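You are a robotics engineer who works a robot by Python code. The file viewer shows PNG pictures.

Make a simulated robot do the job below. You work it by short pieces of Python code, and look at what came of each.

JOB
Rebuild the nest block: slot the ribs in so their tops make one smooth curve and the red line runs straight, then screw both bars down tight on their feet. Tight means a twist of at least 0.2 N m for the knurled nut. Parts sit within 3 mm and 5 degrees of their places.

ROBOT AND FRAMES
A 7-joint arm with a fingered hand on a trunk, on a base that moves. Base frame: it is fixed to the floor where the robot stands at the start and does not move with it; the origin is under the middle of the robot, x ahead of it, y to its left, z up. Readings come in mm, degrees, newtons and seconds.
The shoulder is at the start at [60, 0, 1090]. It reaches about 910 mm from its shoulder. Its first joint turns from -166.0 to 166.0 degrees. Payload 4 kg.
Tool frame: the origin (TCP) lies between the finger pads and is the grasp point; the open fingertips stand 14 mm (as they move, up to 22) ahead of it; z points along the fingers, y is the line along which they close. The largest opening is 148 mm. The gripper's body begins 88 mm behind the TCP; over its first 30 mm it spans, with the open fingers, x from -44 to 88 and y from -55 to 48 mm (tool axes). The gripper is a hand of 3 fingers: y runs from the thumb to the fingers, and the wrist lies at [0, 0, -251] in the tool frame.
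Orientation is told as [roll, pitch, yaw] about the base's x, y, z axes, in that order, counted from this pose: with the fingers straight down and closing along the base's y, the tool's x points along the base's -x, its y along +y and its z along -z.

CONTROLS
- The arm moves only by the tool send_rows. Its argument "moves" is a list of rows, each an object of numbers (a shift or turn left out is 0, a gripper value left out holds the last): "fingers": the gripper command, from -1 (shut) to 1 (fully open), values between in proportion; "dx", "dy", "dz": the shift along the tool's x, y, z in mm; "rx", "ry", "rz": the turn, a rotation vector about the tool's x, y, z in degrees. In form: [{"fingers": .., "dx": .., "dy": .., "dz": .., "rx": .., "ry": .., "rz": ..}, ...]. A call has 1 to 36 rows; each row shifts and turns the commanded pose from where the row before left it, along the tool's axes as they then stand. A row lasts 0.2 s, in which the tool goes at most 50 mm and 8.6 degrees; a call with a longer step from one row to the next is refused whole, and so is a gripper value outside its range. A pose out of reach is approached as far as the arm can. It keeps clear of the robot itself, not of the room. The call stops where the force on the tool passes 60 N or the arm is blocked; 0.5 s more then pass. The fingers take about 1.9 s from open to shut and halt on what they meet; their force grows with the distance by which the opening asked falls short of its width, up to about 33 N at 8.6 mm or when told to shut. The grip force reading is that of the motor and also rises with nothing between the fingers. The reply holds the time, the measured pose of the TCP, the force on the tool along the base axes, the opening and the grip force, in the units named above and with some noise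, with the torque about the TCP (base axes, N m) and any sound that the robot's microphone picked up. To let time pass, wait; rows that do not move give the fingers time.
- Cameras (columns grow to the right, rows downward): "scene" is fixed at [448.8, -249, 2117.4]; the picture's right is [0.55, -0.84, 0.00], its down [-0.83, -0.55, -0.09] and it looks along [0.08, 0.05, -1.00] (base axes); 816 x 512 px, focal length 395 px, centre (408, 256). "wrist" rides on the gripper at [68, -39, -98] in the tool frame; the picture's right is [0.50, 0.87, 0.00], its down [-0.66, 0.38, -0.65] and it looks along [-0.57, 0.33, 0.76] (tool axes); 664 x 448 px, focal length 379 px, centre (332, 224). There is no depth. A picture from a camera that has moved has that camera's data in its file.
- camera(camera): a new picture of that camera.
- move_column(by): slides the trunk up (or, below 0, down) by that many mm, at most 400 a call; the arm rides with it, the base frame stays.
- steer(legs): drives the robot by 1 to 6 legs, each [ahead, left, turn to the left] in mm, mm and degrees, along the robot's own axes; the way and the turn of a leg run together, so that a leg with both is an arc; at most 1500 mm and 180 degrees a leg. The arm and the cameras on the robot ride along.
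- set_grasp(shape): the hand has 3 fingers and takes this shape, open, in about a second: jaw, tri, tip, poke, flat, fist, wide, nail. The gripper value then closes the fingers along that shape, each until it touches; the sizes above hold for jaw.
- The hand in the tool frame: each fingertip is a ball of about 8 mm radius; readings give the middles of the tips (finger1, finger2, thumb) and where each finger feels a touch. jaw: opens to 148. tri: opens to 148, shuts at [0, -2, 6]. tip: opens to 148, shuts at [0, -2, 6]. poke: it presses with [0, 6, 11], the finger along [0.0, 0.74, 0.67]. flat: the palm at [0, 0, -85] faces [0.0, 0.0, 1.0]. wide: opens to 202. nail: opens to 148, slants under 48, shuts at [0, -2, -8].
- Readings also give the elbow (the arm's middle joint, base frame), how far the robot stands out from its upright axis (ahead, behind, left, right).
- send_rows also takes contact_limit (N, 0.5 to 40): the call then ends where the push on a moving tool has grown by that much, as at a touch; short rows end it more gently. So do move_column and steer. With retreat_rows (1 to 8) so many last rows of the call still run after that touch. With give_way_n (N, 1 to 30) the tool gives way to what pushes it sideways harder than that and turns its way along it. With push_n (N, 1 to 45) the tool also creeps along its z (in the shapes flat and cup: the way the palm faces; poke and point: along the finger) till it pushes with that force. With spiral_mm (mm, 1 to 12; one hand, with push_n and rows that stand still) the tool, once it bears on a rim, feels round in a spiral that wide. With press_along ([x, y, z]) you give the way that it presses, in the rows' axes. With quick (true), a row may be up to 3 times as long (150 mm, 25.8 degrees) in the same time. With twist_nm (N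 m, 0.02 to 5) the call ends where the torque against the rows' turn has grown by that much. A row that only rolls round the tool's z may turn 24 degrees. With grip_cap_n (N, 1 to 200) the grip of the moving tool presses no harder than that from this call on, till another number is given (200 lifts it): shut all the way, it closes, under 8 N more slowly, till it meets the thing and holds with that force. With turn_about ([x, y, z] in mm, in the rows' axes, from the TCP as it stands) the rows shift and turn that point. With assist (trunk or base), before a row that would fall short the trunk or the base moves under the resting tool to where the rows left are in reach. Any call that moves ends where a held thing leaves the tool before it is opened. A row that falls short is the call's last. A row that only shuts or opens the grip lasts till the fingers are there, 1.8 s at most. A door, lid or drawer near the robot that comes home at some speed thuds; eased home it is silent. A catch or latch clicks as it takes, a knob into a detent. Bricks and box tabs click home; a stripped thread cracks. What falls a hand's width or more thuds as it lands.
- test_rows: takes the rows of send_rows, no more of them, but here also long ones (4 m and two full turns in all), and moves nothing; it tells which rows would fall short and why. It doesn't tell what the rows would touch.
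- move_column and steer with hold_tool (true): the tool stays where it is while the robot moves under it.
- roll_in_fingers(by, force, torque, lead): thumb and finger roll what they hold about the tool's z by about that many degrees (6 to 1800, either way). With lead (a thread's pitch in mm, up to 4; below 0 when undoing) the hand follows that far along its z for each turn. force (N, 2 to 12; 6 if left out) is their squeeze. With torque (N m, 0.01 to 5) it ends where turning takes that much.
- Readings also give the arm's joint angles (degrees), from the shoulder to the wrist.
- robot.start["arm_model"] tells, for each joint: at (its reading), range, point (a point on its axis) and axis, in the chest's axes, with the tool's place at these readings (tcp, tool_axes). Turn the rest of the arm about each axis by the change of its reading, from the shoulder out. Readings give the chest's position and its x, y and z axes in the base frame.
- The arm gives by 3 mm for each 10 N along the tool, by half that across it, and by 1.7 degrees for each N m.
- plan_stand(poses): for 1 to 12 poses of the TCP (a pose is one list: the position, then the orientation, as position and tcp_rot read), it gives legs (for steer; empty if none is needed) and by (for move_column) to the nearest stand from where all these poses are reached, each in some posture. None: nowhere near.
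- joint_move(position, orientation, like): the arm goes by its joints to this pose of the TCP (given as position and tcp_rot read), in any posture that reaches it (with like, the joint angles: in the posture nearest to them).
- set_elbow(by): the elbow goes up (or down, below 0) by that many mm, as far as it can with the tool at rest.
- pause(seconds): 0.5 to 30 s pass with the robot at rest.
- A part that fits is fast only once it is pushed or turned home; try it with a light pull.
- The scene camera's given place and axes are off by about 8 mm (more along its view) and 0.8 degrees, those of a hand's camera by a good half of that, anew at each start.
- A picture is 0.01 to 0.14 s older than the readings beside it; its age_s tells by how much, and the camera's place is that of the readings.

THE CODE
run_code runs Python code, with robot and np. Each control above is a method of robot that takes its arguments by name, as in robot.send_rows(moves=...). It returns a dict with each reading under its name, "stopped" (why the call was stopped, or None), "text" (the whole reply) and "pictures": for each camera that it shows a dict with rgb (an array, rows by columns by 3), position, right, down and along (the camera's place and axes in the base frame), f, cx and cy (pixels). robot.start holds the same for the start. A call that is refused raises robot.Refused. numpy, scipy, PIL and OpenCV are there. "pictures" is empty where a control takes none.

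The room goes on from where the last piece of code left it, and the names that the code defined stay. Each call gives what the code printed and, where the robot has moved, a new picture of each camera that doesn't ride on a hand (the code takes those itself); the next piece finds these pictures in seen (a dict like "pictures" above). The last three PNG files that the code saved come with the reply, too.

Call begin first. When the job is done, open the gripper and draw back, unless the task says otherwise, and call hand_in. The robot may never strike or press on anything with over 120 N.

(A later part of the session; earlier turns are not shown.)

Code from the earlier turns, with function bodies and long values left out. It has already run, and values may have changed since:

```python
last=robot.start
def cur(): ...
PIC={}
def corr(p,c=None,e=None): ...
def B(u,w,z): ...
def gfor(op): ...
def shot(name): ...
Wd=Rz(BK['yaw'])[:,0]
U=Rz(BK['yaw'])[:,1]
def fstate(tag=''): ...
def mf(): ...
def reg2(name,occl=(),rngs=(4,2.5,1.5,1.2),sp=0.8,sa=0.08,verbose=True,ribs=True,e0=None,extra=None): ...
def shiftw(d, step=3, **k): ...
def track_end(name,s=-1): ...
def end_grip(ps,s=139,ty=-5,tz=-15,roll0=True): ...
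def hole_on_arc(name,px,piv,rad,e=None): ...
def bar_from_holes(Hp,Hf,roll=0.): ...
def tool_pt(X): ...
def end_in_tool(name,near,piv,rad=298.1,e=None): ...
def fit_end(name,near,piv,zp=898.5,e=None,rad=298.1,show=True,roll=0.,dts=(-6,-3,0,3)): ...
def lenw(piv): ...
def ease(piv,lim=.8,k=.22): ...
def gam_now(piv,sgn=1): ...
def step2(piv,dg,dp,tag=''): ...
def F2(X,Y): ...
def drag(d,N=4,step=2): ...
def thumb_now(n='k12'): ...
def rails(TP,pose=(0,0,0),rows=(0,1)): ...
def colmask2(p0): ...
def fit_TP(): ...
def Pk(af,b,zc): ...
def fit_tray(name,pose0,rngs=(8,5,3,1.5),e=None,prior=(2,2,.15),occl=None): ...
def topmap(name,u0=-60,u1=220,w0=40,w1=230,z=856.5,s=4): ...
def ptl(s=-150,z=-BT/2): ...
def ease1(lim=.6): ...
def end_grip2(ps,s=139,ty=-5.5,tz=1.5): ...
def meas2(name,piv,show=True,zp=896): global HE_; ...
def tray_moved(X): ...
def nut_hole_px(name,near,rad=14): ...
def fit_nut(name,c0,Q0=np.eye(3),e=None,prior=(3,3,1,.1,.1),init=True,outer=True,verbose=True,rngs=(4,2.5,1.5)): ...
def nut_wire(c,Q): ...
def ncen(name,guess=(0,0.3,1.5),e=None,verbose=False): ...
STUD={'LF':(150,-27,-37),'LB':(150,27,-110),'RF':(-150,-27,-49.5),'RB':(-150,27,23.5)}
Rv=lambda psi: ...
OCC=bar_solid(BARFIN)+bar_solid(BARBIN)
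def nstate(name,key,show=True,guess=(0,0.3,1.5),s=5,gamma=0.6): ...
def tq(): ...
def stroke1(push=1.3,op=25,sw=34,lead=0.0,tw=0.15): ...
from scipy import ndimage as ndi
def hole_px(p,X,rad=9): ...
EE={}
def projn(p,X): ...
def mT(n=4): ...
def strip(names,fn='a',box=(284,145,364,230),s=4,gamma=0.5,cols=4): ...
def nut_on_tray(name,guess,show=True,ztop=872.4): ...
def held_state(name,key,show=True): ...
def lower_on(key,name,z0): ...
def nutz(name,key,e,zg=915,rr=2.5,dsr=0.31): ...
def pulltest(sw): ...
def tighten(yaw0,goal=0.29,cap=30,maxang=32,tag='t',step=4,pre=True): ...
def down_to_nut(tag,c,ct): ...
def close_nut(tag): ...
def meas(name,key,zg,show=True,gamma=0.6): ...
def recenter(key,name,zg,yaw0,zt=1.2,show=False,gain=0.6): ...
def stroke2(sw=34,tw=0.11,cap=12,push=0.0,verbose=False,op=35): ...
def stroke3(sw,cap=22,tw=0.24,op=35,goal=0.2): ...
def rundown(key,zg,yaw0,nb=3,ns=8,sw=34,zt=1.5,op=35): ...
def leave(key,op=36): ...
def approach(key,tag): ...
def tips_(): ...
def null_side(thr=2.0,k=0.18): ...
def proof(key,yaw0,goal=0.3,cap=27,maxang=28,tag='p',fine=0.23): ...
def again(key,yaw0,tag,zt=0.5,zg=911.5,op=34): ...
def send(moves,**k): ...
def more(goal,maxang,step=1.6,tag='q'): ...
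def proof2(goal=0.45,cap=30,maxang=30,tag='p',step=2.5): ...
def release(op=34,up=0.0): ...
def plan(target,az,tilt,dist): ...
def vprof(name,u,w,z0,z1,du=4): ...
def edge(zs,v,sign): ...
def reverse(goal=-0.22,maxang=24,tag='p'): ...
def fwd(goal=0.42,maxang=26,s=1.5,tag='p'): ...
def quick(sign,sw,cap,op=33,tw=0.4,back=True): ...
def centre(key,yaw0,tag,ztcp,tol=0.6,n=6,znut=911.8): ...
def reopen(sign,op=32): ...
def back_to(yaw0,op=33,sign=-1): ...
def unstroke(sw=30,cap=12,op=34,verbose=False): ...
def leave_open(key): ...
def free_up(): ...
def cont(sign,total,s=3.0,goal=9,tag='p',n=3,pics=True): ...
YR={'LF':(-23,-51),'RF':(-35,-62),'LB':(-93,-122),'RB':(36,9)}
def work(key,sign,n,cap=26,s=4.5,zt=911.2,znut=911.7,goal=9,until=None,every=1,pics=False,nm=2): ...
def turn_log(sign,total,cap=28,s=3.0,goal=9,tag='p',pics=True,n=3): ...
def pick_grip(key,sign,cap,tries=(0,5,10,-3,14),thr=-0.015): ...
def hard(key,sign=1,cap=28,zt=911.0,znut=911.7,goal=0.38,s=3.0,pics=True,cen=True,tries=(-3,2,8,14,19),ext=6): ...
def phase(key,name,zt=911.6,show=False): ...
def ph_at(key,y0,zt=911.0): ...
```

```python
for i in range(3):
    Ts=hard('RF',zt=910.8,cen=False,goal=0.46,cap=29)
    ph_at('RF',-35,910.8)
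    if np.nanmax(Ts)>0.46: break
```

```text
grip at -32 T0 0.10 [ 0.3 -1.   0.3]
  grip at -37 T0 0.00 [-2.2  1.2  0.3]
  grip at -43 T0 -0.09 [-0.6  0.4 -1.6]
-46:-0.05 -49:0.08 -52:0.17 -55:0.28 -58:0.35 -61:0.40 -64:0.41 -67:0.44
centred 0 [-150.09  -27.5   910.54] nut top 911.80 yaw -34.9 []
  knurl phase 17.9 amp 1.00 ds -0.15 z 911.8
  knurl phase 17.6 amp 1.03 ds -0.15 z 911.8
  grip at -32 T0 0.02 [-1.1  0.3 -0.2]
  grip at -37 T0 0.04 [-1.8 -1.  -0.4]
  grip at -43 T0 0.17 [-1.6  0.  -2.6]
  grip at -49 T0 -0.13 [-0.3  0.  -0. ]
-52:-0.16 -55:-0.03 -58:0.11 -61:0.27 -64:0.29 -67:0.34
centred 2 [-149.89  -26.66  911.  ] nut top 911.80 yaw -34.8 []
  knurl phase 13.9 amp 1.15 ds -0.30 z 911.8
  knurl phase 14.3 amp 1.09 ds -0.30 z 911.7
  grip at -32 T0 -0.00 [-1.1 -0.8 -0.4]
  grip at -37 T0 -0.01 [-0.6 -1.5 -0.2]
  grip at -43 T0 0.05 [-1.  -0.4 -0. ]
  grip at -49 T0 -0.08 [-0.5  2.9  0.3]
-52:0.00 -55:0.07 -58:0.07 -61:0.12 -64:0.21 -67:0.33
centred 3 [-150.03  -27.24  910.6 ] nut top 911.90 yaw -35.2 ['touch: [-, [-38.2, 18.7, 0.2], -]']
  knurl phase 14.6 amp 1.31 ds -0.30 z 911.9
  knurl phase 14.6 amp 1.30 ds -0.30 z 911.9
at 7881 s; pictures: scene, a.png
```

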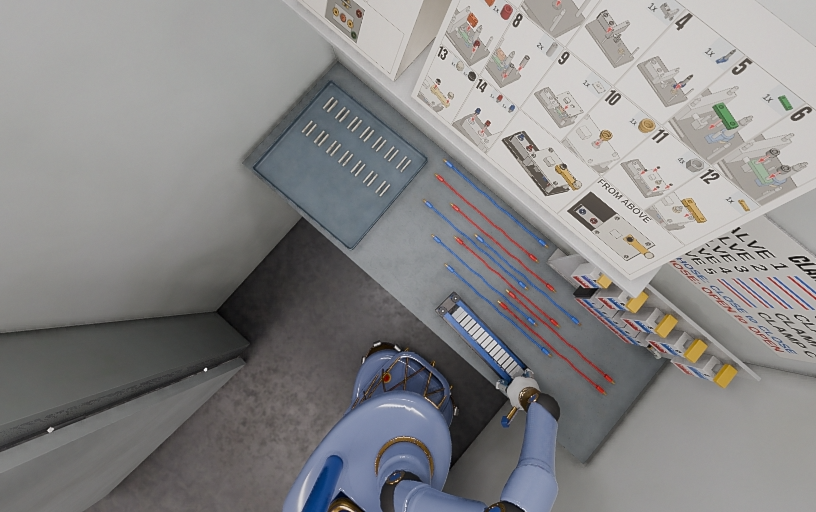

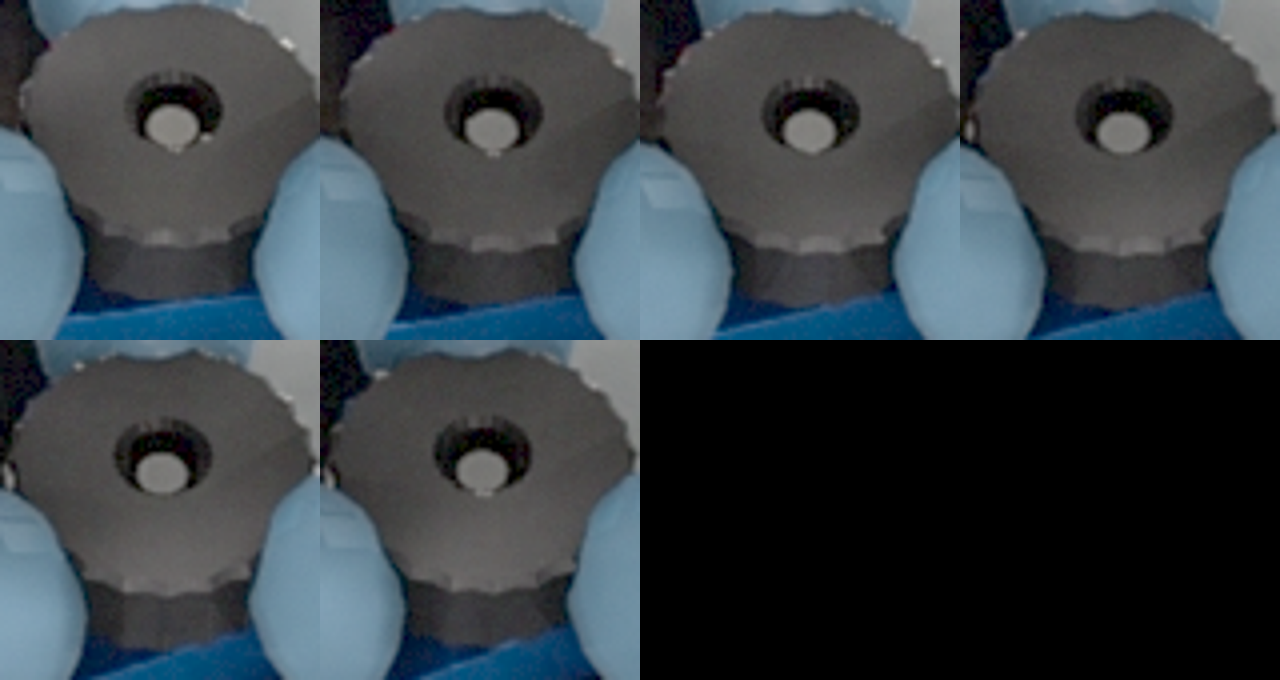

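```python
Ts=hard('RF',zt=910.8,cen=False,goal=0.45,cap=29,tries=(15,-4,17),ext=10)
ph_at('RF',-35,910.8)
```

```text
grip at -50 T0 -0.01 [-1.6 -1.3  0.5]
  grip at -31 T0 -0.02 [-0.  -0.2  0.1]
-34:0.01 -36:0.11 -39:0.26 -42:0.40 -45:0.47
centred 1 [-150.35  -27.19  911.47] nut top 911.70 yaw -34.8 []
  knurl phase 14.8 amp 1.27 ds -0.30 z 911.7
  knurl phase 14.6 amp 1.19 ds -0.30 z 911.8
at 7907 s; pictures: scene, a.png
```

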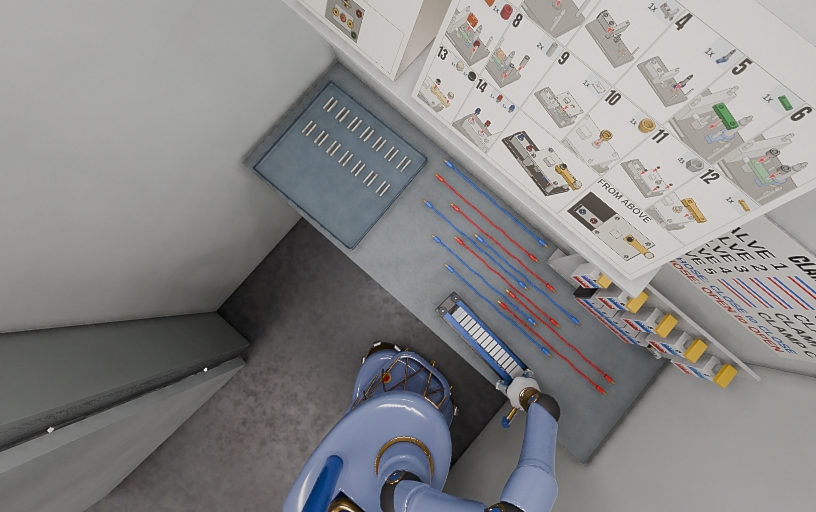

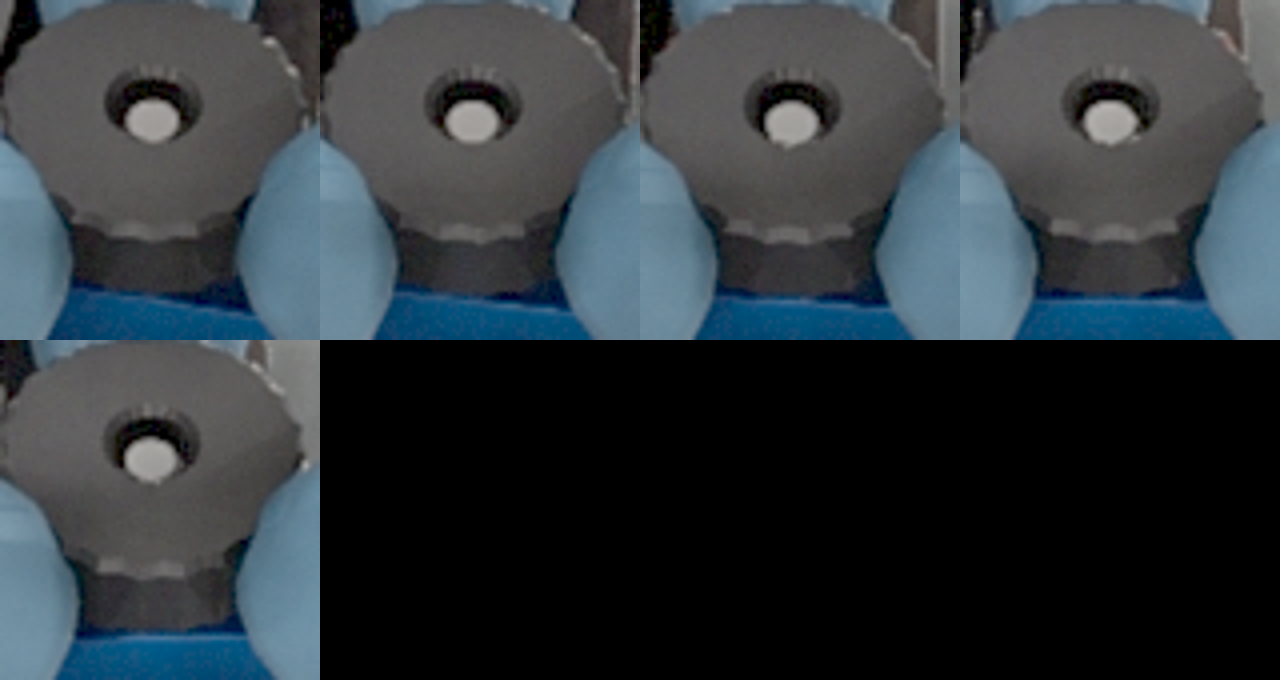

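```python
leave_open('RF')
approach('LB','l')
for i in range(3):
    Ts=hard('LB',sign=-1,cap=26,zt=911.0,znut=911.6,goal=0.45,s=4,pics=(i==2),tries=(0,5,10,15),ext=3)
```

```text
mid t 7908.6 op 34.8 gf 0.0 [[20.7, 12.9, 6.1], [-21.6, 12.2, 5.7], [0.0, -24.9, 5.8]] [-0.12, -0.04, 0.28] []
None
up t 7910.2 op 34.8 gf 0.1 [[20.7, 12.9, 6.1], [-21.6, 12.2, 5.7], [0.0, -24.9, 5.8]] [-0.1, -0.13, -0.42] []
t 7916.6 pos [509.2, -383.1, 1036.6] rot [-0.1, -0.3, -110.1] F [-0.2, 0.3, -1.5] T [0.01, 0.02, 0.0] open 34.8 gf 0.1 stop None
t 7917.6 pos [504.0, -384.7, 1002.4] rot [-0.1, 0.0, -109.9] F [0.2, -0.5, 0.0] T [0.0, 0.0, 0.0] open 34.8 gf 0.1 stop None
[ 147.82   22.94 1002.28]
[151.68  29.26 964.3 ]
[150.51  27.01 927.77]
None
 t 7927.1 op 34.8 gf 0.0 [[20.7, 12.9, 6.1], [-21.6, 12.2, 5.7], [0.0, -24.9, 5.8]] [0.2, -0.08, -0.07] []
centred 5 [149.47  25.87 911.28] nut top 911.20 yaw -122.1 []
  grip at -122 T0 0.01 [-0.7 -0.8 -0.2]
  grip at -117 T0 0.10 [-0.  -0.6 -0.1]
-113:0.07 -109:-0.10 -106:-0.18 -102:-0.27 -98:-0.34 -95:-0.35 -91:-0.30
centred 0 [150.28  26.86 910.55] nut top 911.40 yaw -122.4 []
  grip at -122 T0 -0.01 [0.4 0.5 0.3]
  grip at -117 T0 -0.07 [-0.2  1.   0. ]
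  grip at -112 T0 -0.11 [0.1 1.2 0.4]
  grip at -108 T0 -0.02 [-1.3 -1.4 -0.4]
-103:0.01 -99:-0.04 -94:-0.11 -90:-0.23
centred 0 [149.83  26.79 910.41] nut top 911.30 yaw -122.0 ['touch: [-, [-22.0, 9.3, 14.4], -]']
  grip at -122 T0 0.03 [ 0.  -0.9  0.1]
-98:-0.17 None [ 0.83 -5.23 -0.38] ['touch: [[13.0, 7.0, 6.8], [-6.9, 6.6, 4.3], [1.6, -13.0, 4.7]]']
-118:-0.08 -114:-0.16 -110:-0.27 -107:-0.36 -103:-0.37 -98:-0.17 -94:-0.13 -90:-0.11
at 8024 s; pictures: scene, a.png
```

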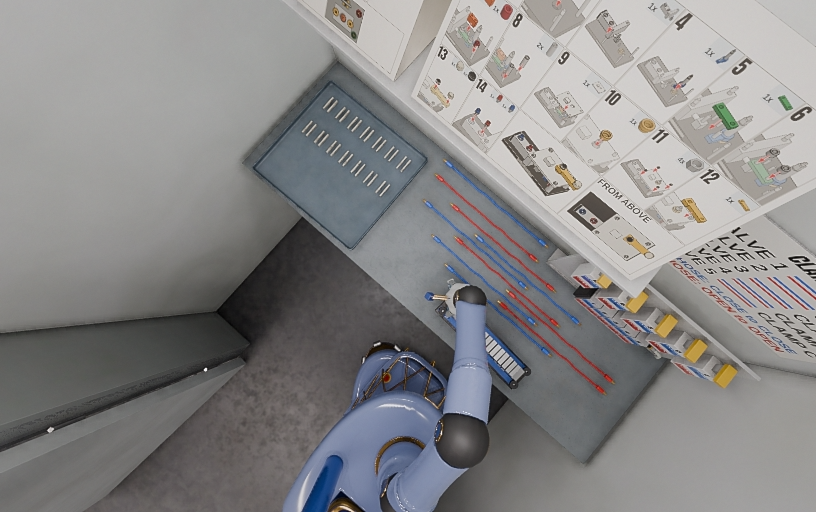

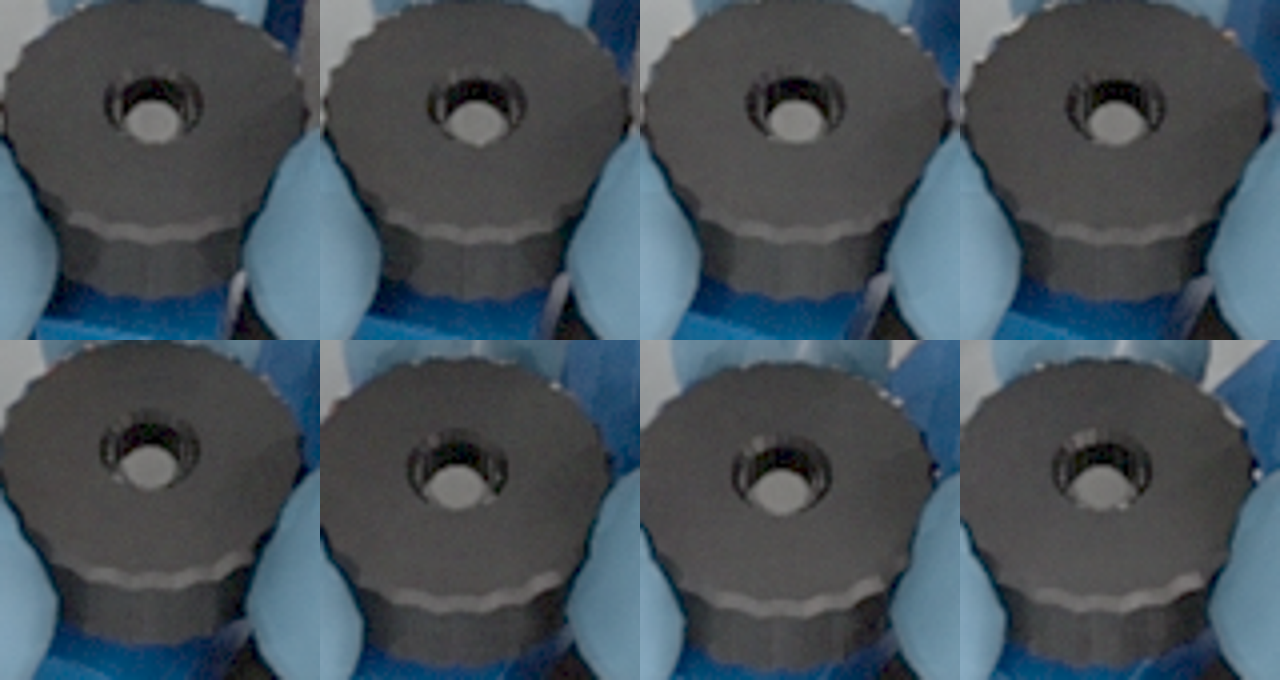

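```python
for i in range(4):
    centre('LB',-122,'c1',911.3,znut=911.5,tol=0.5); phase('LB','c1')
    Ts=hard('LB',sign=-1,cap=28,goal=0.45,s=3.5,pics=(i==3),tries=(0,6,-3,12,17),ext=5,cen=False)
```

```text
centred 4 [150.01  27.08 911.6 ] nut top 911.30 yaw -121.8 []
  knurl phase 12.0 amp 0.97 ds 0.90 z 910.8
  grip at -122 T0 -0.03 [-0.7 -0.2  0.3]
  grip at -116 T0 -0.05 [-1.2  1.  -0.2]
  grip at -125 T0 -0.04 [-0.4 -0.2 -0.3]
  grip at -110 T0 0.16 [-1.2 -0.  -0.1]
-106:0.16 -103:0.12 -100:-0.07 -96:-0.16 -93:-0.26 -89:-0.12
centred 1 [149.9   26.64 911.24] nut top 911.30 yaw -122.5 []
  knurl phase 9.5 amp 1.00 ds 0.60 z 911.1
  grip at -122 T0 0.07 [-0.8  0.1 -0.2]
-119:0.05 -116:-0.03 -112:-0.15 -109:-0.25 -106:-0.26 -102:-0.30 -99:-0.22 -95:-0.22 -92:-0.18 -88:-0.25
centred 4 [149.88  26.73 911.71] nut top 911.60 yaw -121.9 []
  knurl phase 3.6 amp 0.59 ds 0.90 z 911.0
  grip at -122 T0 0.03 [-0.4  1.  -0.2]
-119:-0.07 -116:-0.15 -112:-0.21 -109:-0.25 -106:-0.28 -102:-0.25 -99:-0.17 -95:-0.12 -92:-0.15 -88:-0.16
centred 1 [149.95  26.99 911.29] nut top 911.70 yaw -121.9 []
  knurl phase 5.1 amp 0.73 ds 0.90 z 911.1
  grip at -122 T0 0.01 [0.5 2.5 0.2]
  grip at -116 T0 -0.06 [1.1 1.4 0.4]
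  grip at -124 T0 0.07 [-1.5  1.3  0.2]
-121:0.01 -118:-0.08 -114:-0.15 -111:-0.23 -107:-0.22 -104:-0.13 -100:-0.17 -96:-0.21 -92:-0.20 -89:-0.17
at 8173 s; pictures: scene, a.png
```

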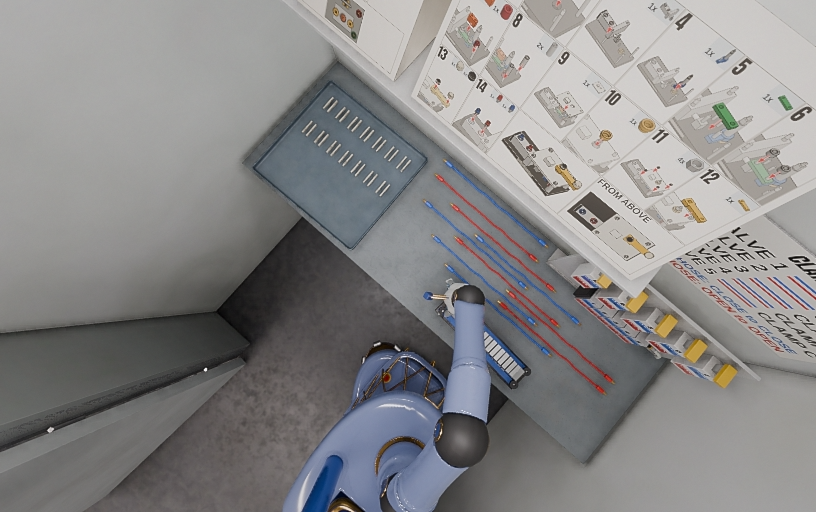

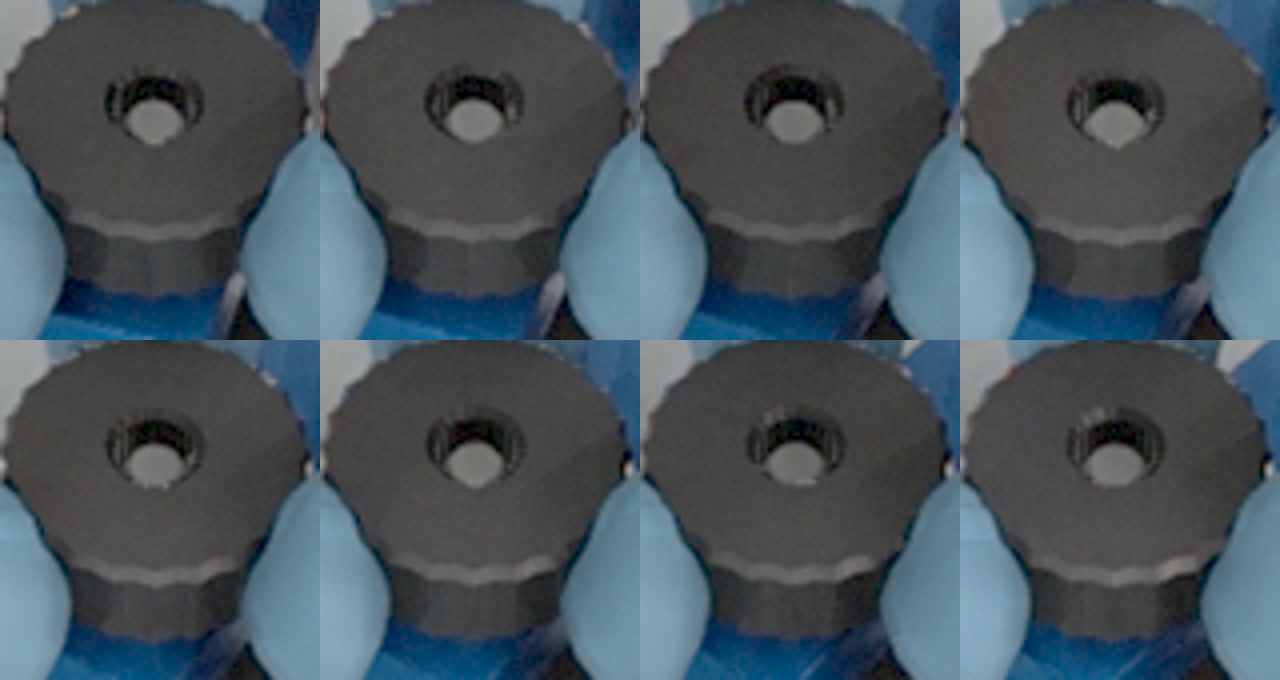

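```python
o=work('LB',-1,9,cap=20,s=5.8,every=2,zt=911.6,znut=911.9,nm=2,until=lambda m:m<0.045)
```

```text
EXTRA {'stopped in row 6': "the force on the tool changed by as much as was asked; the commanded pose now lies on the row's line, as far along as the tool got"}
stopped in row 6: the force on the tool changed by as much as was asked; the commanded pose now lies on the row's line, as far along as the tool got
centred 5 [150.11  27.57 911.27] nut top 911.40 yaw -115.4 []
T0 -0.01 F(-1.6 -0.2 0.3) -110:-0.16(-0) -104:-0.20(1) -98:-0.18(-0) -92:-0.18(0) -86:-0.15(1)
   mean 0.18
T0 -0.01 F(0.9 -0.6 -0.1) -117:-0.09(-0) -111:-0.17(1) -105:-0.14(1) -99:-0.11(0) -93:-0.12(2)
   mean 0.14
centred 2 [150.15  27.21 911.22] nut top 911.50 yaw -122.0 []
T0 -0.03 F(-1.4 -0.3 0.2) -116:-0.11(0) -110:-0.13(-0) -105:-0.10(-0) -99:-0.10(-0) -93:-0.06(0)
   mean 0.10
T0 -0.04 F(-1.3 1.2 -0.4) -117:-0.10(-0) -110:-0.08(-0) -105:-0.08(0) -99:-0.07(-0) -93:-0.07(-1)
   mean 0.07
centred 3 [149.56  27.12 911.06] nut top 911.90 yaw -122.5 []
T0 -0.03 F(-1.1 0.4 -0.1) -117:-0.08(-0) -111:-0.07(0) -105:-0.04(0) -99:-0.05(1) -93:-0.04(-0)
   mean 0.05
T0 -0.03 F(-1.4 0.9 -0.4) -116:-0.06(0) -111:-0.03(-3) -105:-0.05(-4) -99:-0.05(-4) -93:-0.02(-2)
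   mean 0.04
at 8293 s; pictures: scene
```

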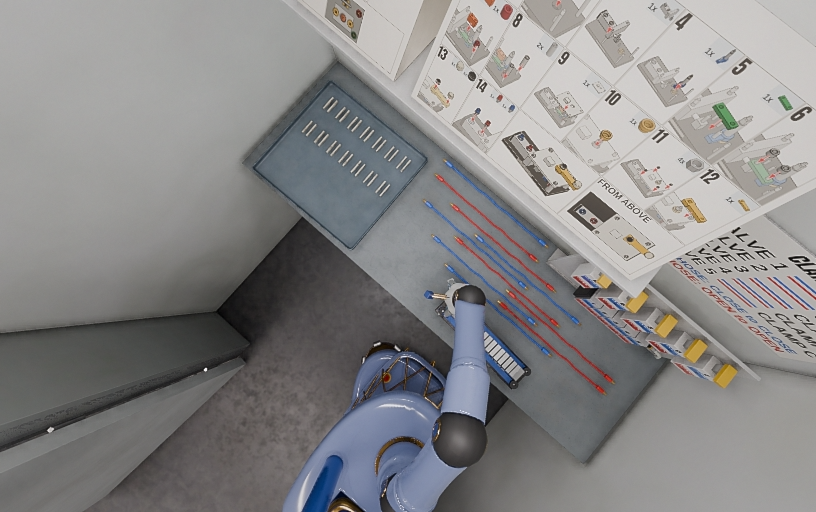

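```python
o=work('LB',-1,1,cap=12,s=7.25,zt=911.8,znut=912.0,nm=2)
leave_open('LB')
approach('RB','r')
centre('RB',8.5,'c1',912.4,znut=911.8)
zg=911.7; nback=0
for b in range(3):
    for i in range(6):
        st=unstroke(29,verbose=(i==0 or nback<3)); nback+=1
        if st: break
    if st: break
    zg=recenter('RB','u%d'%nback,zg+0.5,8.5,zt=0.8,show=(b==2))
print(nback,zg,st)
```

```text
centred 5 [151.25  26.94 912.87] nut top 911.80 yaw -121.9 []
T0 -0.04 F(-0.4 1.0 -0.2) -115:-0.04(-1) -108:-0.03(0) -101:-0.03(1) -93:-0.01(1)
   mean 0.02
mid t 8313.6 op 33.5 gf 0.0 [[22.5, 11.9, 6.2], [-22.1, 12.5, 6.2], [0.1, -25.2, 6.0]] [0.04, 0.2, 0.35] []
None
up t 8315.2 op 33.5 gf 0.1 [[22.5, 11.9, 6.2], [-22.1, 12.5, 6.2], [0.1, -25.2, 6.0]] [-0.4, 0.4, 0.6] []
t 8323.6 pos [437.5, -676.4, 1038.3] rot [0.2, 0.1, 23.4] F [-0.2, -0.1, 0.6] T [0.02, 0.0, -0.01] open 33.5 gf 0.0 stop None
t 8324.7 pos [439.2, -674.6, 999.0] rot [-0.2, 0.1, 23.2] F [0.3, 0.0, -0.8] T [-0.01, 0.0, -0.03] open 33.5 gf 0.0 stop None
[-149.07   27.92 1001.35]
[-150.31   26.68  963.14]
[-150.37   26.    928.92]
None
 t 8334.2 op 33.5 gf 0.0 [[21.6, 12.0, 6.1], [-22.1, 12.5, 6.2], [0.1, -25.2, 6.0]] [-0.18, -0.04, -0.15] []
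centred 5 [-149.79   26.98  911.91] nut top 911.80 yaw 9.0 []
  turn -29.0 None F [-0.8, -0.3, -0.5] Tz 0.00 gf 9.6
  turn -29.1 None F [-0.8, -0.3, -0.2] Tz -0.01 gf 8.5
  turn -29.3 None F [0.4, 0.4, 4.1] Tz -0.02 gf 12.1
u6 TCP [-149.52   27.54  912.52] rpy [-0.29 -0.12  8.28] nut top 912.30 (guess 912.20) res 0.15 score 0.71 e [-0.52 -1.26 -0.72]
  turn -29.4 None F [-0.4, -1.4, 0.3] Tz -0.03 gf 12.0
u12 TCP [-149.35   27.83  912.86] rpy [-0.08 -0.02  8.61] nut top 912.65 (guess 912.75) res 0.00 score 0.71 e [ 0.69 -0.34  0.69]
  turn -28.9 None F [-1.5, 0.7, 0.9] Tz 0.01 gf 11.9
u18 TCP [-150.3    26.65  913.46] rpy [-0.25 -0.23  8.66] nut top 913.30 (guess 913.20) res 0.15 score 0.68 e [ 1.87 -0.52  0.05]
18 913.25 None
at 8428 s; pictures: scene, a.png
```

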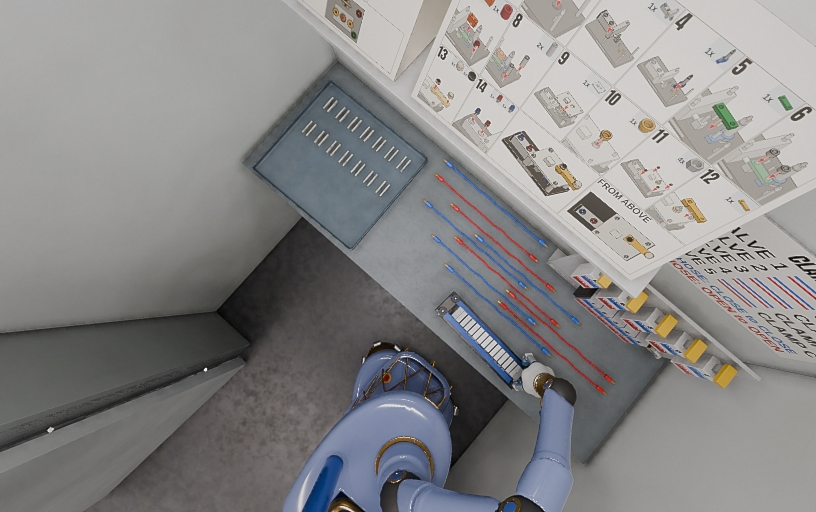

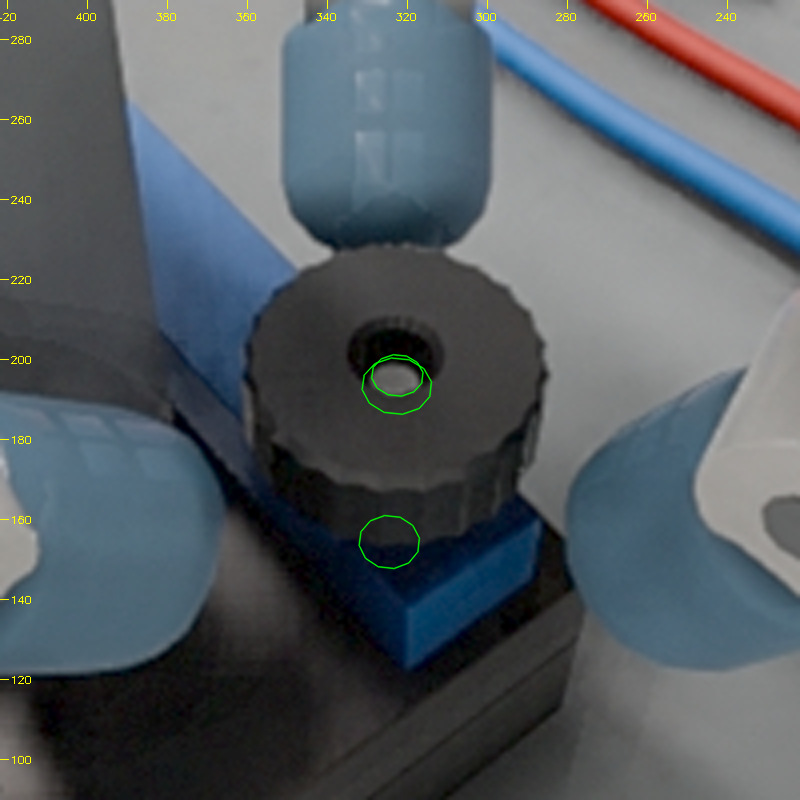

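```python
centre('RB',37,'c1',913.6,znut=913.2)
nf=0; zg=913.2; st=None
for b in range(3):
    for i in range(6):
        st=stroke2(29,verbose=(i==0 or nf>15),op=34); nf+=1
        if st: break
    if st: break
    zg=recenter('RB','f%d'%nf,zg-0.5,37,zt=0.5,show=False)
print(nf,st,zg,last['tcp_rot'])
if not st: o=work('RB',+1,5,cap=16,s=5.4,every=2,zt=911.7,znut=911.7,until=lambda m:m>0.075,nm=3,goal=0.25)
```

```text
centred 3 [-149.83   27.2   913.47] nut top 913.50 yaw 37.0 []
  grip (8.5, 1) turn 29.3 None F [-1.4, 0.4, -1.1] Tz 0.04 gf 9.9
f6 TCP [-150.23   27.5   913.34] rpy [-0.23  0.22 37.29] nut top 912.70 (guess 912.70) res -0.15 score 0.52 e [ 0.19  0.18 -0.15]
  grip (8.3, 1) turn 29.0 None F [-0.2, -0.3, 0.2] Tz -0.01 gf 11.4
f12 TCP [-149.7    27.42  914.43] rpy [-0.28  0.22 36.81] nut top 912.00 (guess 912.20) res -0.15 score 0.49 e [ 0.48 -0.55  0.79]
  grip (10.1, 1) turn 29.0 None F [2.1, 0.4, 0.5] Tz 0.05 gf 12.7
  grip (8.1, 1) turn 28.7 None F [-3.4, 1.6, 0.2] Tz 0.00 gf 12.5
  grip (8.8, 1) turn 29.1 None F [2.6, -0.8, 0.5] Tz 0.03 gf 12.0
f18 TCP [-151.2    27.33  913.28] rpy [-0.31  0.36 37.31] nut top 911.70 (guess 911.60) res 0.00 score 0.50 e [-0.05 -1.07 -0.28]
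18 None 911.6500000000001 [-0.3, 0.2, 37.1]
centred 5 [-150.88   26.54  911.77] nut top 911.60 yaw 35.8 []
T0 0.03 F(1.4 -1.6 -0.2) 30:0.00(0) 25:0.00(0) 20:0.02(0) 14:0.02(0) 9:0.03(-0)
   mean 0.02
T0 0.03 F(0.3 0.3 0.1) 31:0.07(0) 25:0.08(0) 20:0.09(1) 15:0.08(0) 9:0.10(0)
   mean 0.09
at 8563 s; pictures: scene
```

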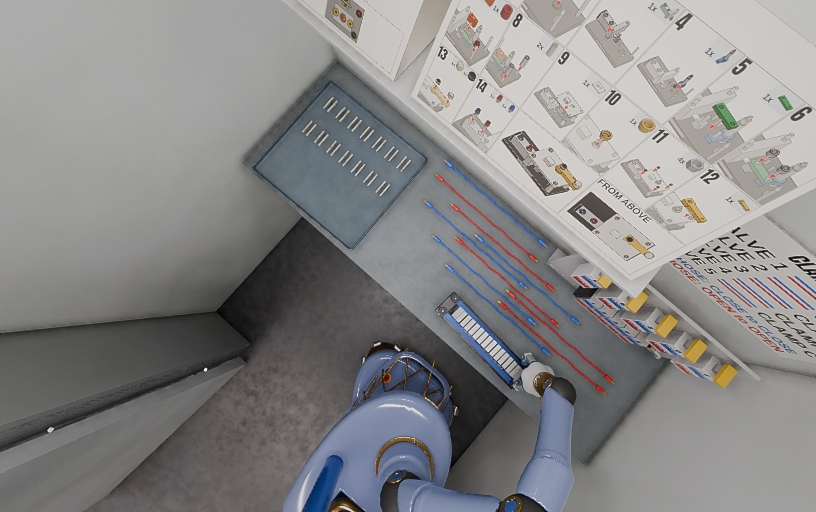

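```python
o=work('RB',+1,5,cap=22,s=5.4,every=1,zt=911.2,znut=911.5,until=lambda m:m>0.19,nm=2,goal=0.33)
```

```text
centred 0 [-150.12   26.92  910.8 ] nut top 911.50 yaw 36.3 []
T0 0.07 F(1.6 0.6 -0.1) 31:0.06(-3) 26:0.12(-1) 20:0.13(-4) 15:0.10(-1) 10:0.12(-1)
   mean 0.12
centred 5 [-150.74   27.35  911.63] nut top 911.60 yaw 35.9 []
T0 0.09 F(-0.7 -0.3 0.6) 30:-0.01(0) 25:-0.04(-0) 20:-0.09(-0) 14:0.09(1) 9:0.17(0)
   mean 0.03
centred 3 [-150.41   26.71  911.31] nut top 911.40 yaw 36.0 []
T0 0.04 F(0.1 0.2 -0.1) 31:0.15(0) 26:0.13(-2) 20:0.16(-2) 15:0.14(-3) 10:0.15(-2)
   mean 0.14
centred 5 [-149.83   28.06  912.24] nut top 911.80 yaw 36.0 []
T0 0.05 F(1.3 -0.3 0.2) 31:0.06(-0) 26:0.07(-0) 20:-0.01(-2) 15:-0.01(-2) 10:0.12(-3)
   mean 0.04
centred 4 [-149.63   26.6   910.53] nut top 911.40 yaw 36.3 []
T0 0.01 F(0.5 1.0 0.2) 31:0.14(0) 26:0.21(-3) 20:0.16(-3) 15:0.15(-4) 10:0.20(-3)
   mean 0.18
at 8694 s; pictures: scene
```

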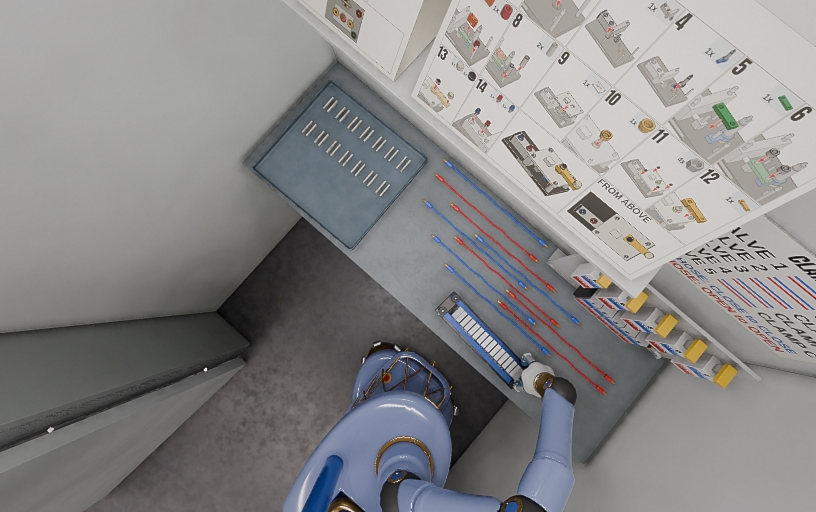

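```python
for i in range(3):
    centre('RB',36,'c1',910.8,znut=911.4,tol=0.5); phase('RB','c1')
    Ts=hard('RB',cap=27,goal=0.44,s=3.5,pics=(i==2),tries=(-2,4,10,16,20),ext=6,cen=False)
    if np.nanmax(Ts)>0.44: break
```

```text
centred 3 [-149.84   27.08  910.7 ] nut top 911.40 yaw 36.2 []
  knurl phase 9.7 amp 0.97 ds -0.15 z 911.4
  grip at 38 T0 0.12 [ 0.1 -2.9 -1.7]
  grip at 32 T0 0.02 [-0.7 -1.8 -0.2]
  grip at 26 T0 -0.03 [-3.1 -0.4 -0.2]
23:0.00 20:0.07 16:0.14 13:0.20 10:0.16 7:0.15 3:0.18
centred 5 [-151.35   27.45  911.33] nut top 911.30 yaw 36.0 []
  knurl phase 9.8 amp 1.07 ds -0.15 z 911.3
  grip at 38 T0 -0.03 [ 0.1 -2.  -0.3]
35:0.01 31:0.12 28:0.21 25:0.22 21:0.23 18:0.24 14:0.20 10:0.21 7:0.26 4:0.19
centred 5 [-150.8    27.04  910.87] nut top 911.20 yaw 36.0 []
  knurl phase 11.1 amp 1.12 ds 0.00 z 911.2
  grip at 38 T0 -0.01 [ 0.7  0.4 -0. ]
  grip at 32 T0 0.03 [ 0.2 -1.   0. ]
  grip at 26 T0 0.05 [ 0.9 -1.6 -0.3]
  grip at 20 T0 0.05 [0.8 1.4 0. ]
  grip at 16 T0 -0.03 [ 0.   1.7 -0.7]
13:-0.06 10:-0.01 7:0.08 4:0.23
at 8822 s; pictures: scene, a.png
```

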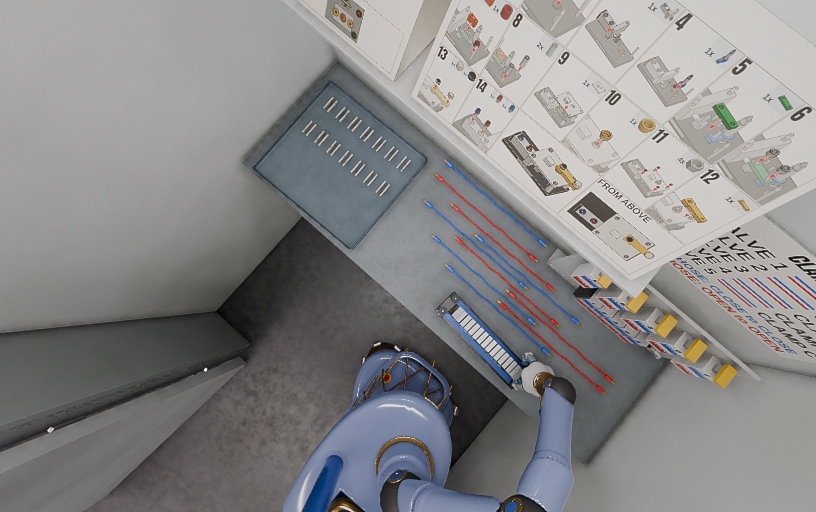

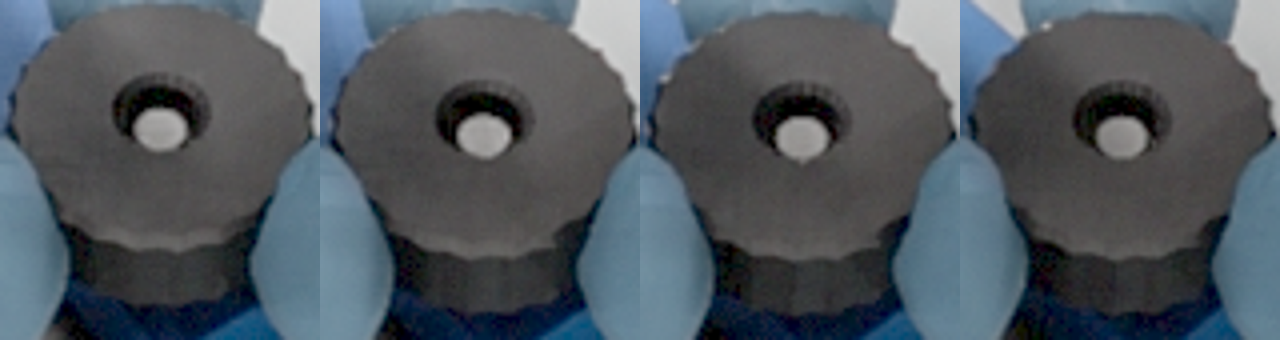

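```python
pick_grip.__defaults__=((0,5,10,-3,14),0.0)
for i in range(3):
    centre('RB',36,'c1',910.8,znut=911.3,tol=0.6); phase('RB','c1')
    Ts=hard('RB',cap=28,goal=0.44,s=3.5,pics=True,tries=(-2,3,8,13,18),ext=7,cen=False)
    if np.nanmax(Ts)>0.44: break
```

```text
centred 5 [-150.62   27.87  911.23] nut top 911.60 yaw 36.0 []
  knurl phase 7.8 amp 0.90 ds -0.75 z 911.3
  grip at 38 T0 -0.08 [ 0.4 -1.1  0.2]
35:-0.01 31:0.13 28:0.21 24:0.17 20:0.21 17:0.21 14:0.21 10:0.21 6:0.21 3:0.27
centred 5 [-150.41   26.7   910.49] nut top 911.10 yaw 35.8 []
  knurl phase 10.1 amp 0.75 ds 0.00 z 911.1
  grip at 38 T0 -0.07 [-0.3 -0.5  0.7]
35:-0.01 31:0.10 28:0.22 24:0.30 21:0.30 17:0.24 13:0.30 10:0.41 7:0.55
at 8906 s; pictures: scene, a.png
```

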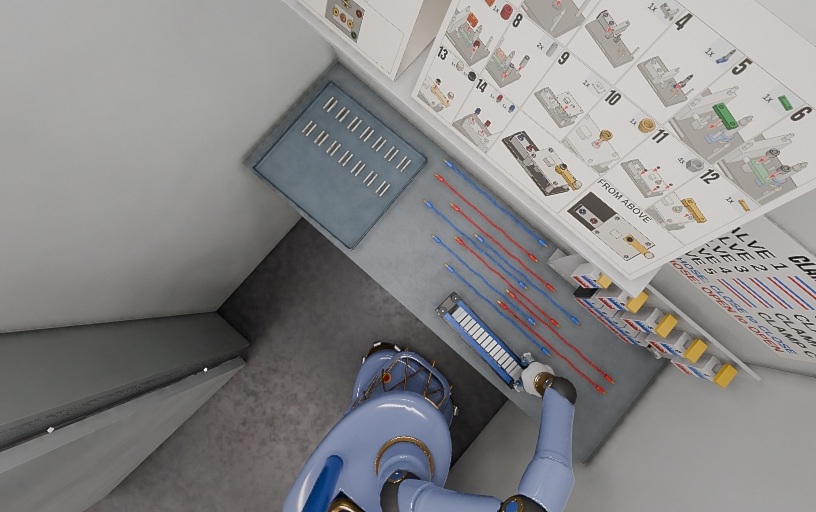

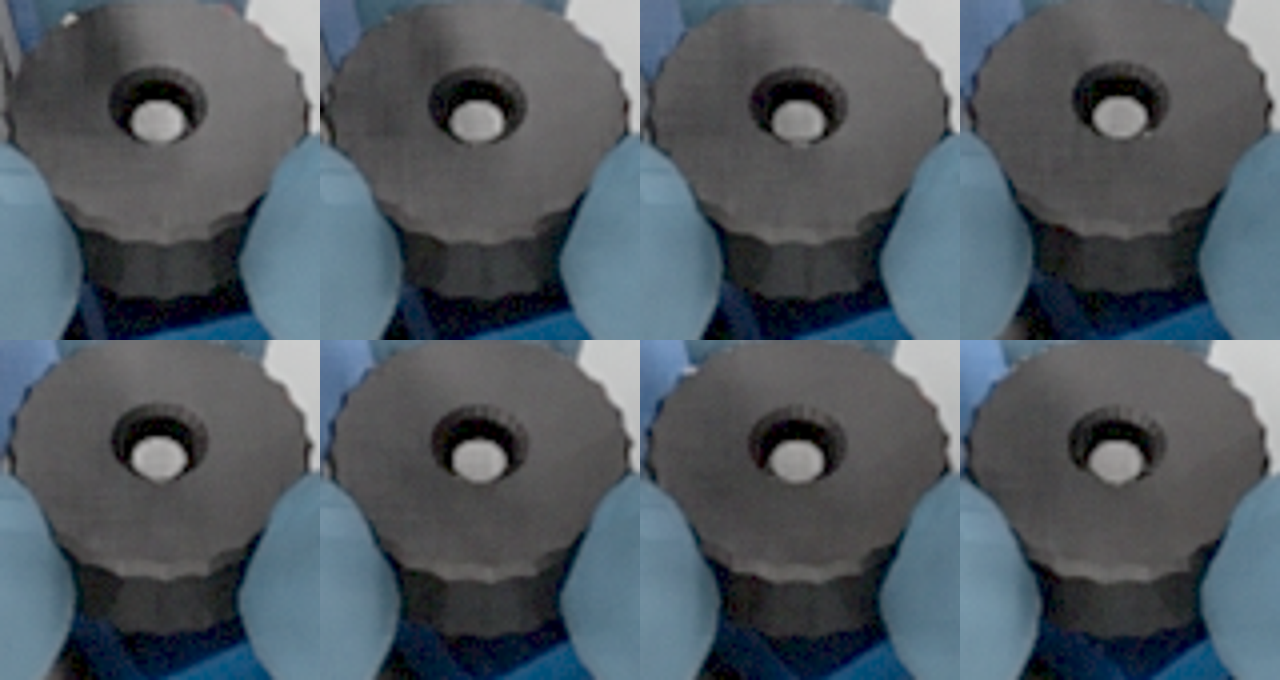

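```python
fstate()
leave_open('RB')
approach('LB','l')
o=work('LB',+1,6,cap=21,s=5.8,every=2,zt=911.5,znut=911.8,until=lambda m:m>0.17,nm=2,goal=0.33)
```

```text
t 8905.5 op 34.6 gf 0.1 [[20.8, 12.0, 5.5], [-22.3, 11.6, 6.2], [-0.2, -24.9, 5.3]] [-0.57, 0.54, -0.11] ['touch: [[36.8, 19.9, 0.1], -, -]']
mid t 8907.7 op 35.3 gf 0.1 [[23.6, 13.5, 6.0], [-22.3, 11.6, 6.2], [-0.2, -24.9, 5.3]] [0.63, 0.15, 0.32] ['touch: [[35.4, 23.5, 1.3], -, -]']
None
up t 8909.3 op 34.5 gf 0.1 [[22.0, 13.2, 6.8], [-22.3, 11.6, 6.2], [-0.2, -24.9, 5.3]] [0.22, -0.08, 0.24] []
t 8917.5 pos [507.0, -384.3, 1034.5] rot [0.1, 0.1, -109.9] F [-0.5, 0.0, 0.7] T [0.01, 0.02, 0.01] open 34.5 gf 0.1 stop None
t 8918.5 pos [505.3, -381.8, 1002.9] rot [0.1, -0.1, -110.0] F [-0.1, -0.3, 0.4] T [0.02, 0.01, -0.01] open 34.5 gf 0.1 stop None
[ 152.02   24.36 1004.4 ]
[149.12  26.59 966.24]
[149.47  25.99 928.49]
None
 t 8928.2 op 34.5 gf 0.0 [[22.0, 13.2, 6.8], [-22.3, 11.6, 6.2], [-0.2, -24.9, 5.3]] [0.24, -0.09, 0.19] []
centred 2 [149.56  27.27 911.5 ] nut top 912.20 yaw -93.3 []
T0 -0.02 F(-1.7 -0.0 -0.1) -99:0.07(-0) -105:0.12(0) -110:0.13(0) -116:0.12(-2) -122:0.12(-3)
   mean 0.12
T0 -0.01 F(-0.5 -0.7 0.1) -98:0.13(-0) -104:0.14(-1) -110:0.16(0) -116:0.11(-0) -122:0.13(0)
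   mean 0.14
centred 1 [149.74  27.1  911.04] nut top 912.10 yaw -93.1 []
T0 0.04 F(-2.1 0.4 -0.3) -98:0.17(-0) -104:0.12(-1) -110:0.15(-1) -116:0.17(-2) -122:0.14(-2)
   mean 0.15
-105:-0.17(0) None [-5.85  2.16 -0.02] ['touch: [[10.5, 7.7, 5.5], [-13.8, 0.9, 4.5], [-1.0, -8.9, 4.2]]']
-110:0.01(0) None [-4.18  0.45  0.14] ['touch: [[11.5, 6.2, 5.2], [-13.2, 4.0, 4.5], [0.0, -5.5, 4.2]]']
T0 0.08 F(0.1 -1.0 0.4) -99:0.11(0) -105:-0.17(0) -110:0.01(0) -116:0.06(0) -122:0.17(0)
   mean 0.01
Traceback (most recent call last):
  File "code355", line 4, in <module>
    o=work('LB',+1,6,cap=21,s=5.8,every=2,zt=911.5,znut=911.8,until=lambda m:m>0.17,nm=2,goal=0.33)
  File "code322", line 11, in work
    if need or i%every==0: centre(key,y0,'c1',zt,znut=znut,tol=0.55)
                           ~~~~~~^^^^^^^^^^^^^^^^^^^^^^^^^^^^^^^^^^^
  File "code298", line 12, in centre
    assert np.hypot(d[0],d[1])<6 and abs(d[2])<14,d
           ^^^^^^^^^^^^^^^^^^^^^^^^^^^^^^^^^^^^^^
AssertionError: [ 5.9  -2.5  -0.25]
at 9019 s; pictures: scene
```

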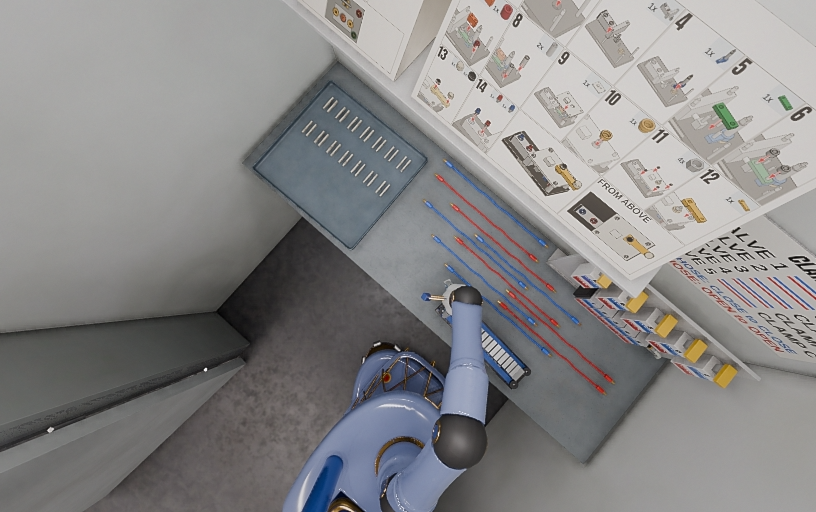

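```python
fstate(); print(last['position'],last['tcp_rot'])
b,Rt,z=meas('m1','LB',911.7,show=True)
```

```text
t 9018.7 op 35.0 gf 0.0 [[21.9, 12.0, 5.0], [-21.6, 11.9, 5.9], [-0.3, -25.6, 6.0]] [-0.02, -0.1, 0.19] ['touch: [-, [-15.3, 11.7, 6.4], -]']
[500.9, -381.3, 911.4] [-0.2, -0.1, -92.7]
m1 TCP [151.11  20.69 911.75] rpy [ -0.15  -0.29 -92.72] nut top 912.10 (guess 911.70) res -0.15 score 0.63 e [-1.65  0.38  0.22]
at 9019 s; pictures: a.png
```

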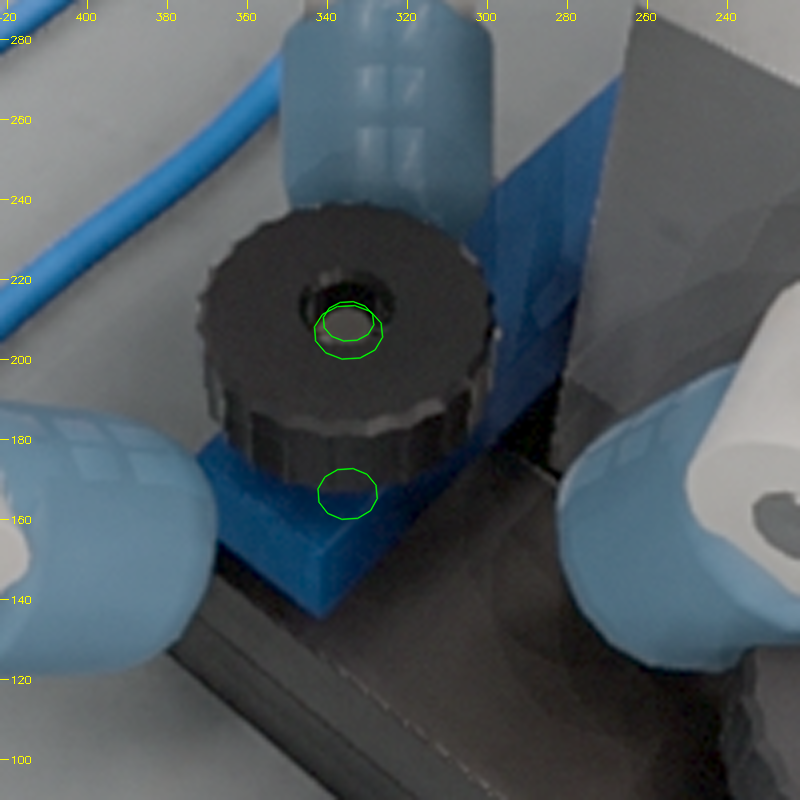

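```python
shiftw((150-b[0])*0.7*U+(27-b[1])*0.7*Wd,step=1.5)
ACC=np.zeros(3)
def null_side(thr=2.0,k=0.18,lim=1.3):
    global ACC
    for j in range(2):
        if last.get('mean force') is None: send([{},{}])
        f=mf()
        if np.hypot(f[0],f[1])<thr: break
        dw=np.array([f[0]*k,f[1]*k,0])
        if np.linalg.norm(ACC+dw)>lim: break
        ACC=ACC+dw; d=cur()[1].T@dw; send([{'dx':d[0],'dy':d[1]},{},{},{}])
    return mf()
_centre=centre
def centre(*a,**k):
    global ACC
    ACC=np.zeros(3); return _centre(*a,**k)
for i in range(3):
    centre('LB',-93,'c1',911.1,znut=911.7,tol=0.6)
    Ts=hard('LB',cap=27,goal=0.38,s=3.5,pics=True,tries=(-2,3,8,13,18),ext=5,cen=False)
    if np.nanmax(Ts)>0.38: break
```

```text
centred 4 [150.05  26.83 910.87] nut top 912.00 yaw -92.8 []
  grip at -91 T0 0.07 [-1.4 -1.9  0.1]
  grip at -96 T0 0.02 [-1.7  1.6 -0.1]
  grip at -101 T0 -0.01 [ 0.3  1.5 -0.3]
-105:-0.01 -108:0.04 -112:0.10 -115:0.19 -119:0.20 -123:0.16 -127:0.17
centred 5 [149.94  26.75 911.69] nut top 912.10 yaw -93.2 []
  grip at -91 T0 -0.07 [-0.6  0.2 -0.2]
-94:-0.01 -98:0.07 -101:0.18 -105:0.21 -108:0.17 -112:0.20 -116:0.19 -119:0.17 -123:0.16 -127:0.20
centred 2 [150.1   26.99 911.27] nut top 912.00 yaw -93.2 []
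  grip at -91 T0 -0.06 [-0.6  0.3  0.7]
-94:0.04 -98:0.12 -101:0.20 -105:0.23 -109:0.20 -112:0.21 -116:0.21 -119:0.24 -123:0.24 -126:0.23
at 9122 s; pictures: scene, a.png
```

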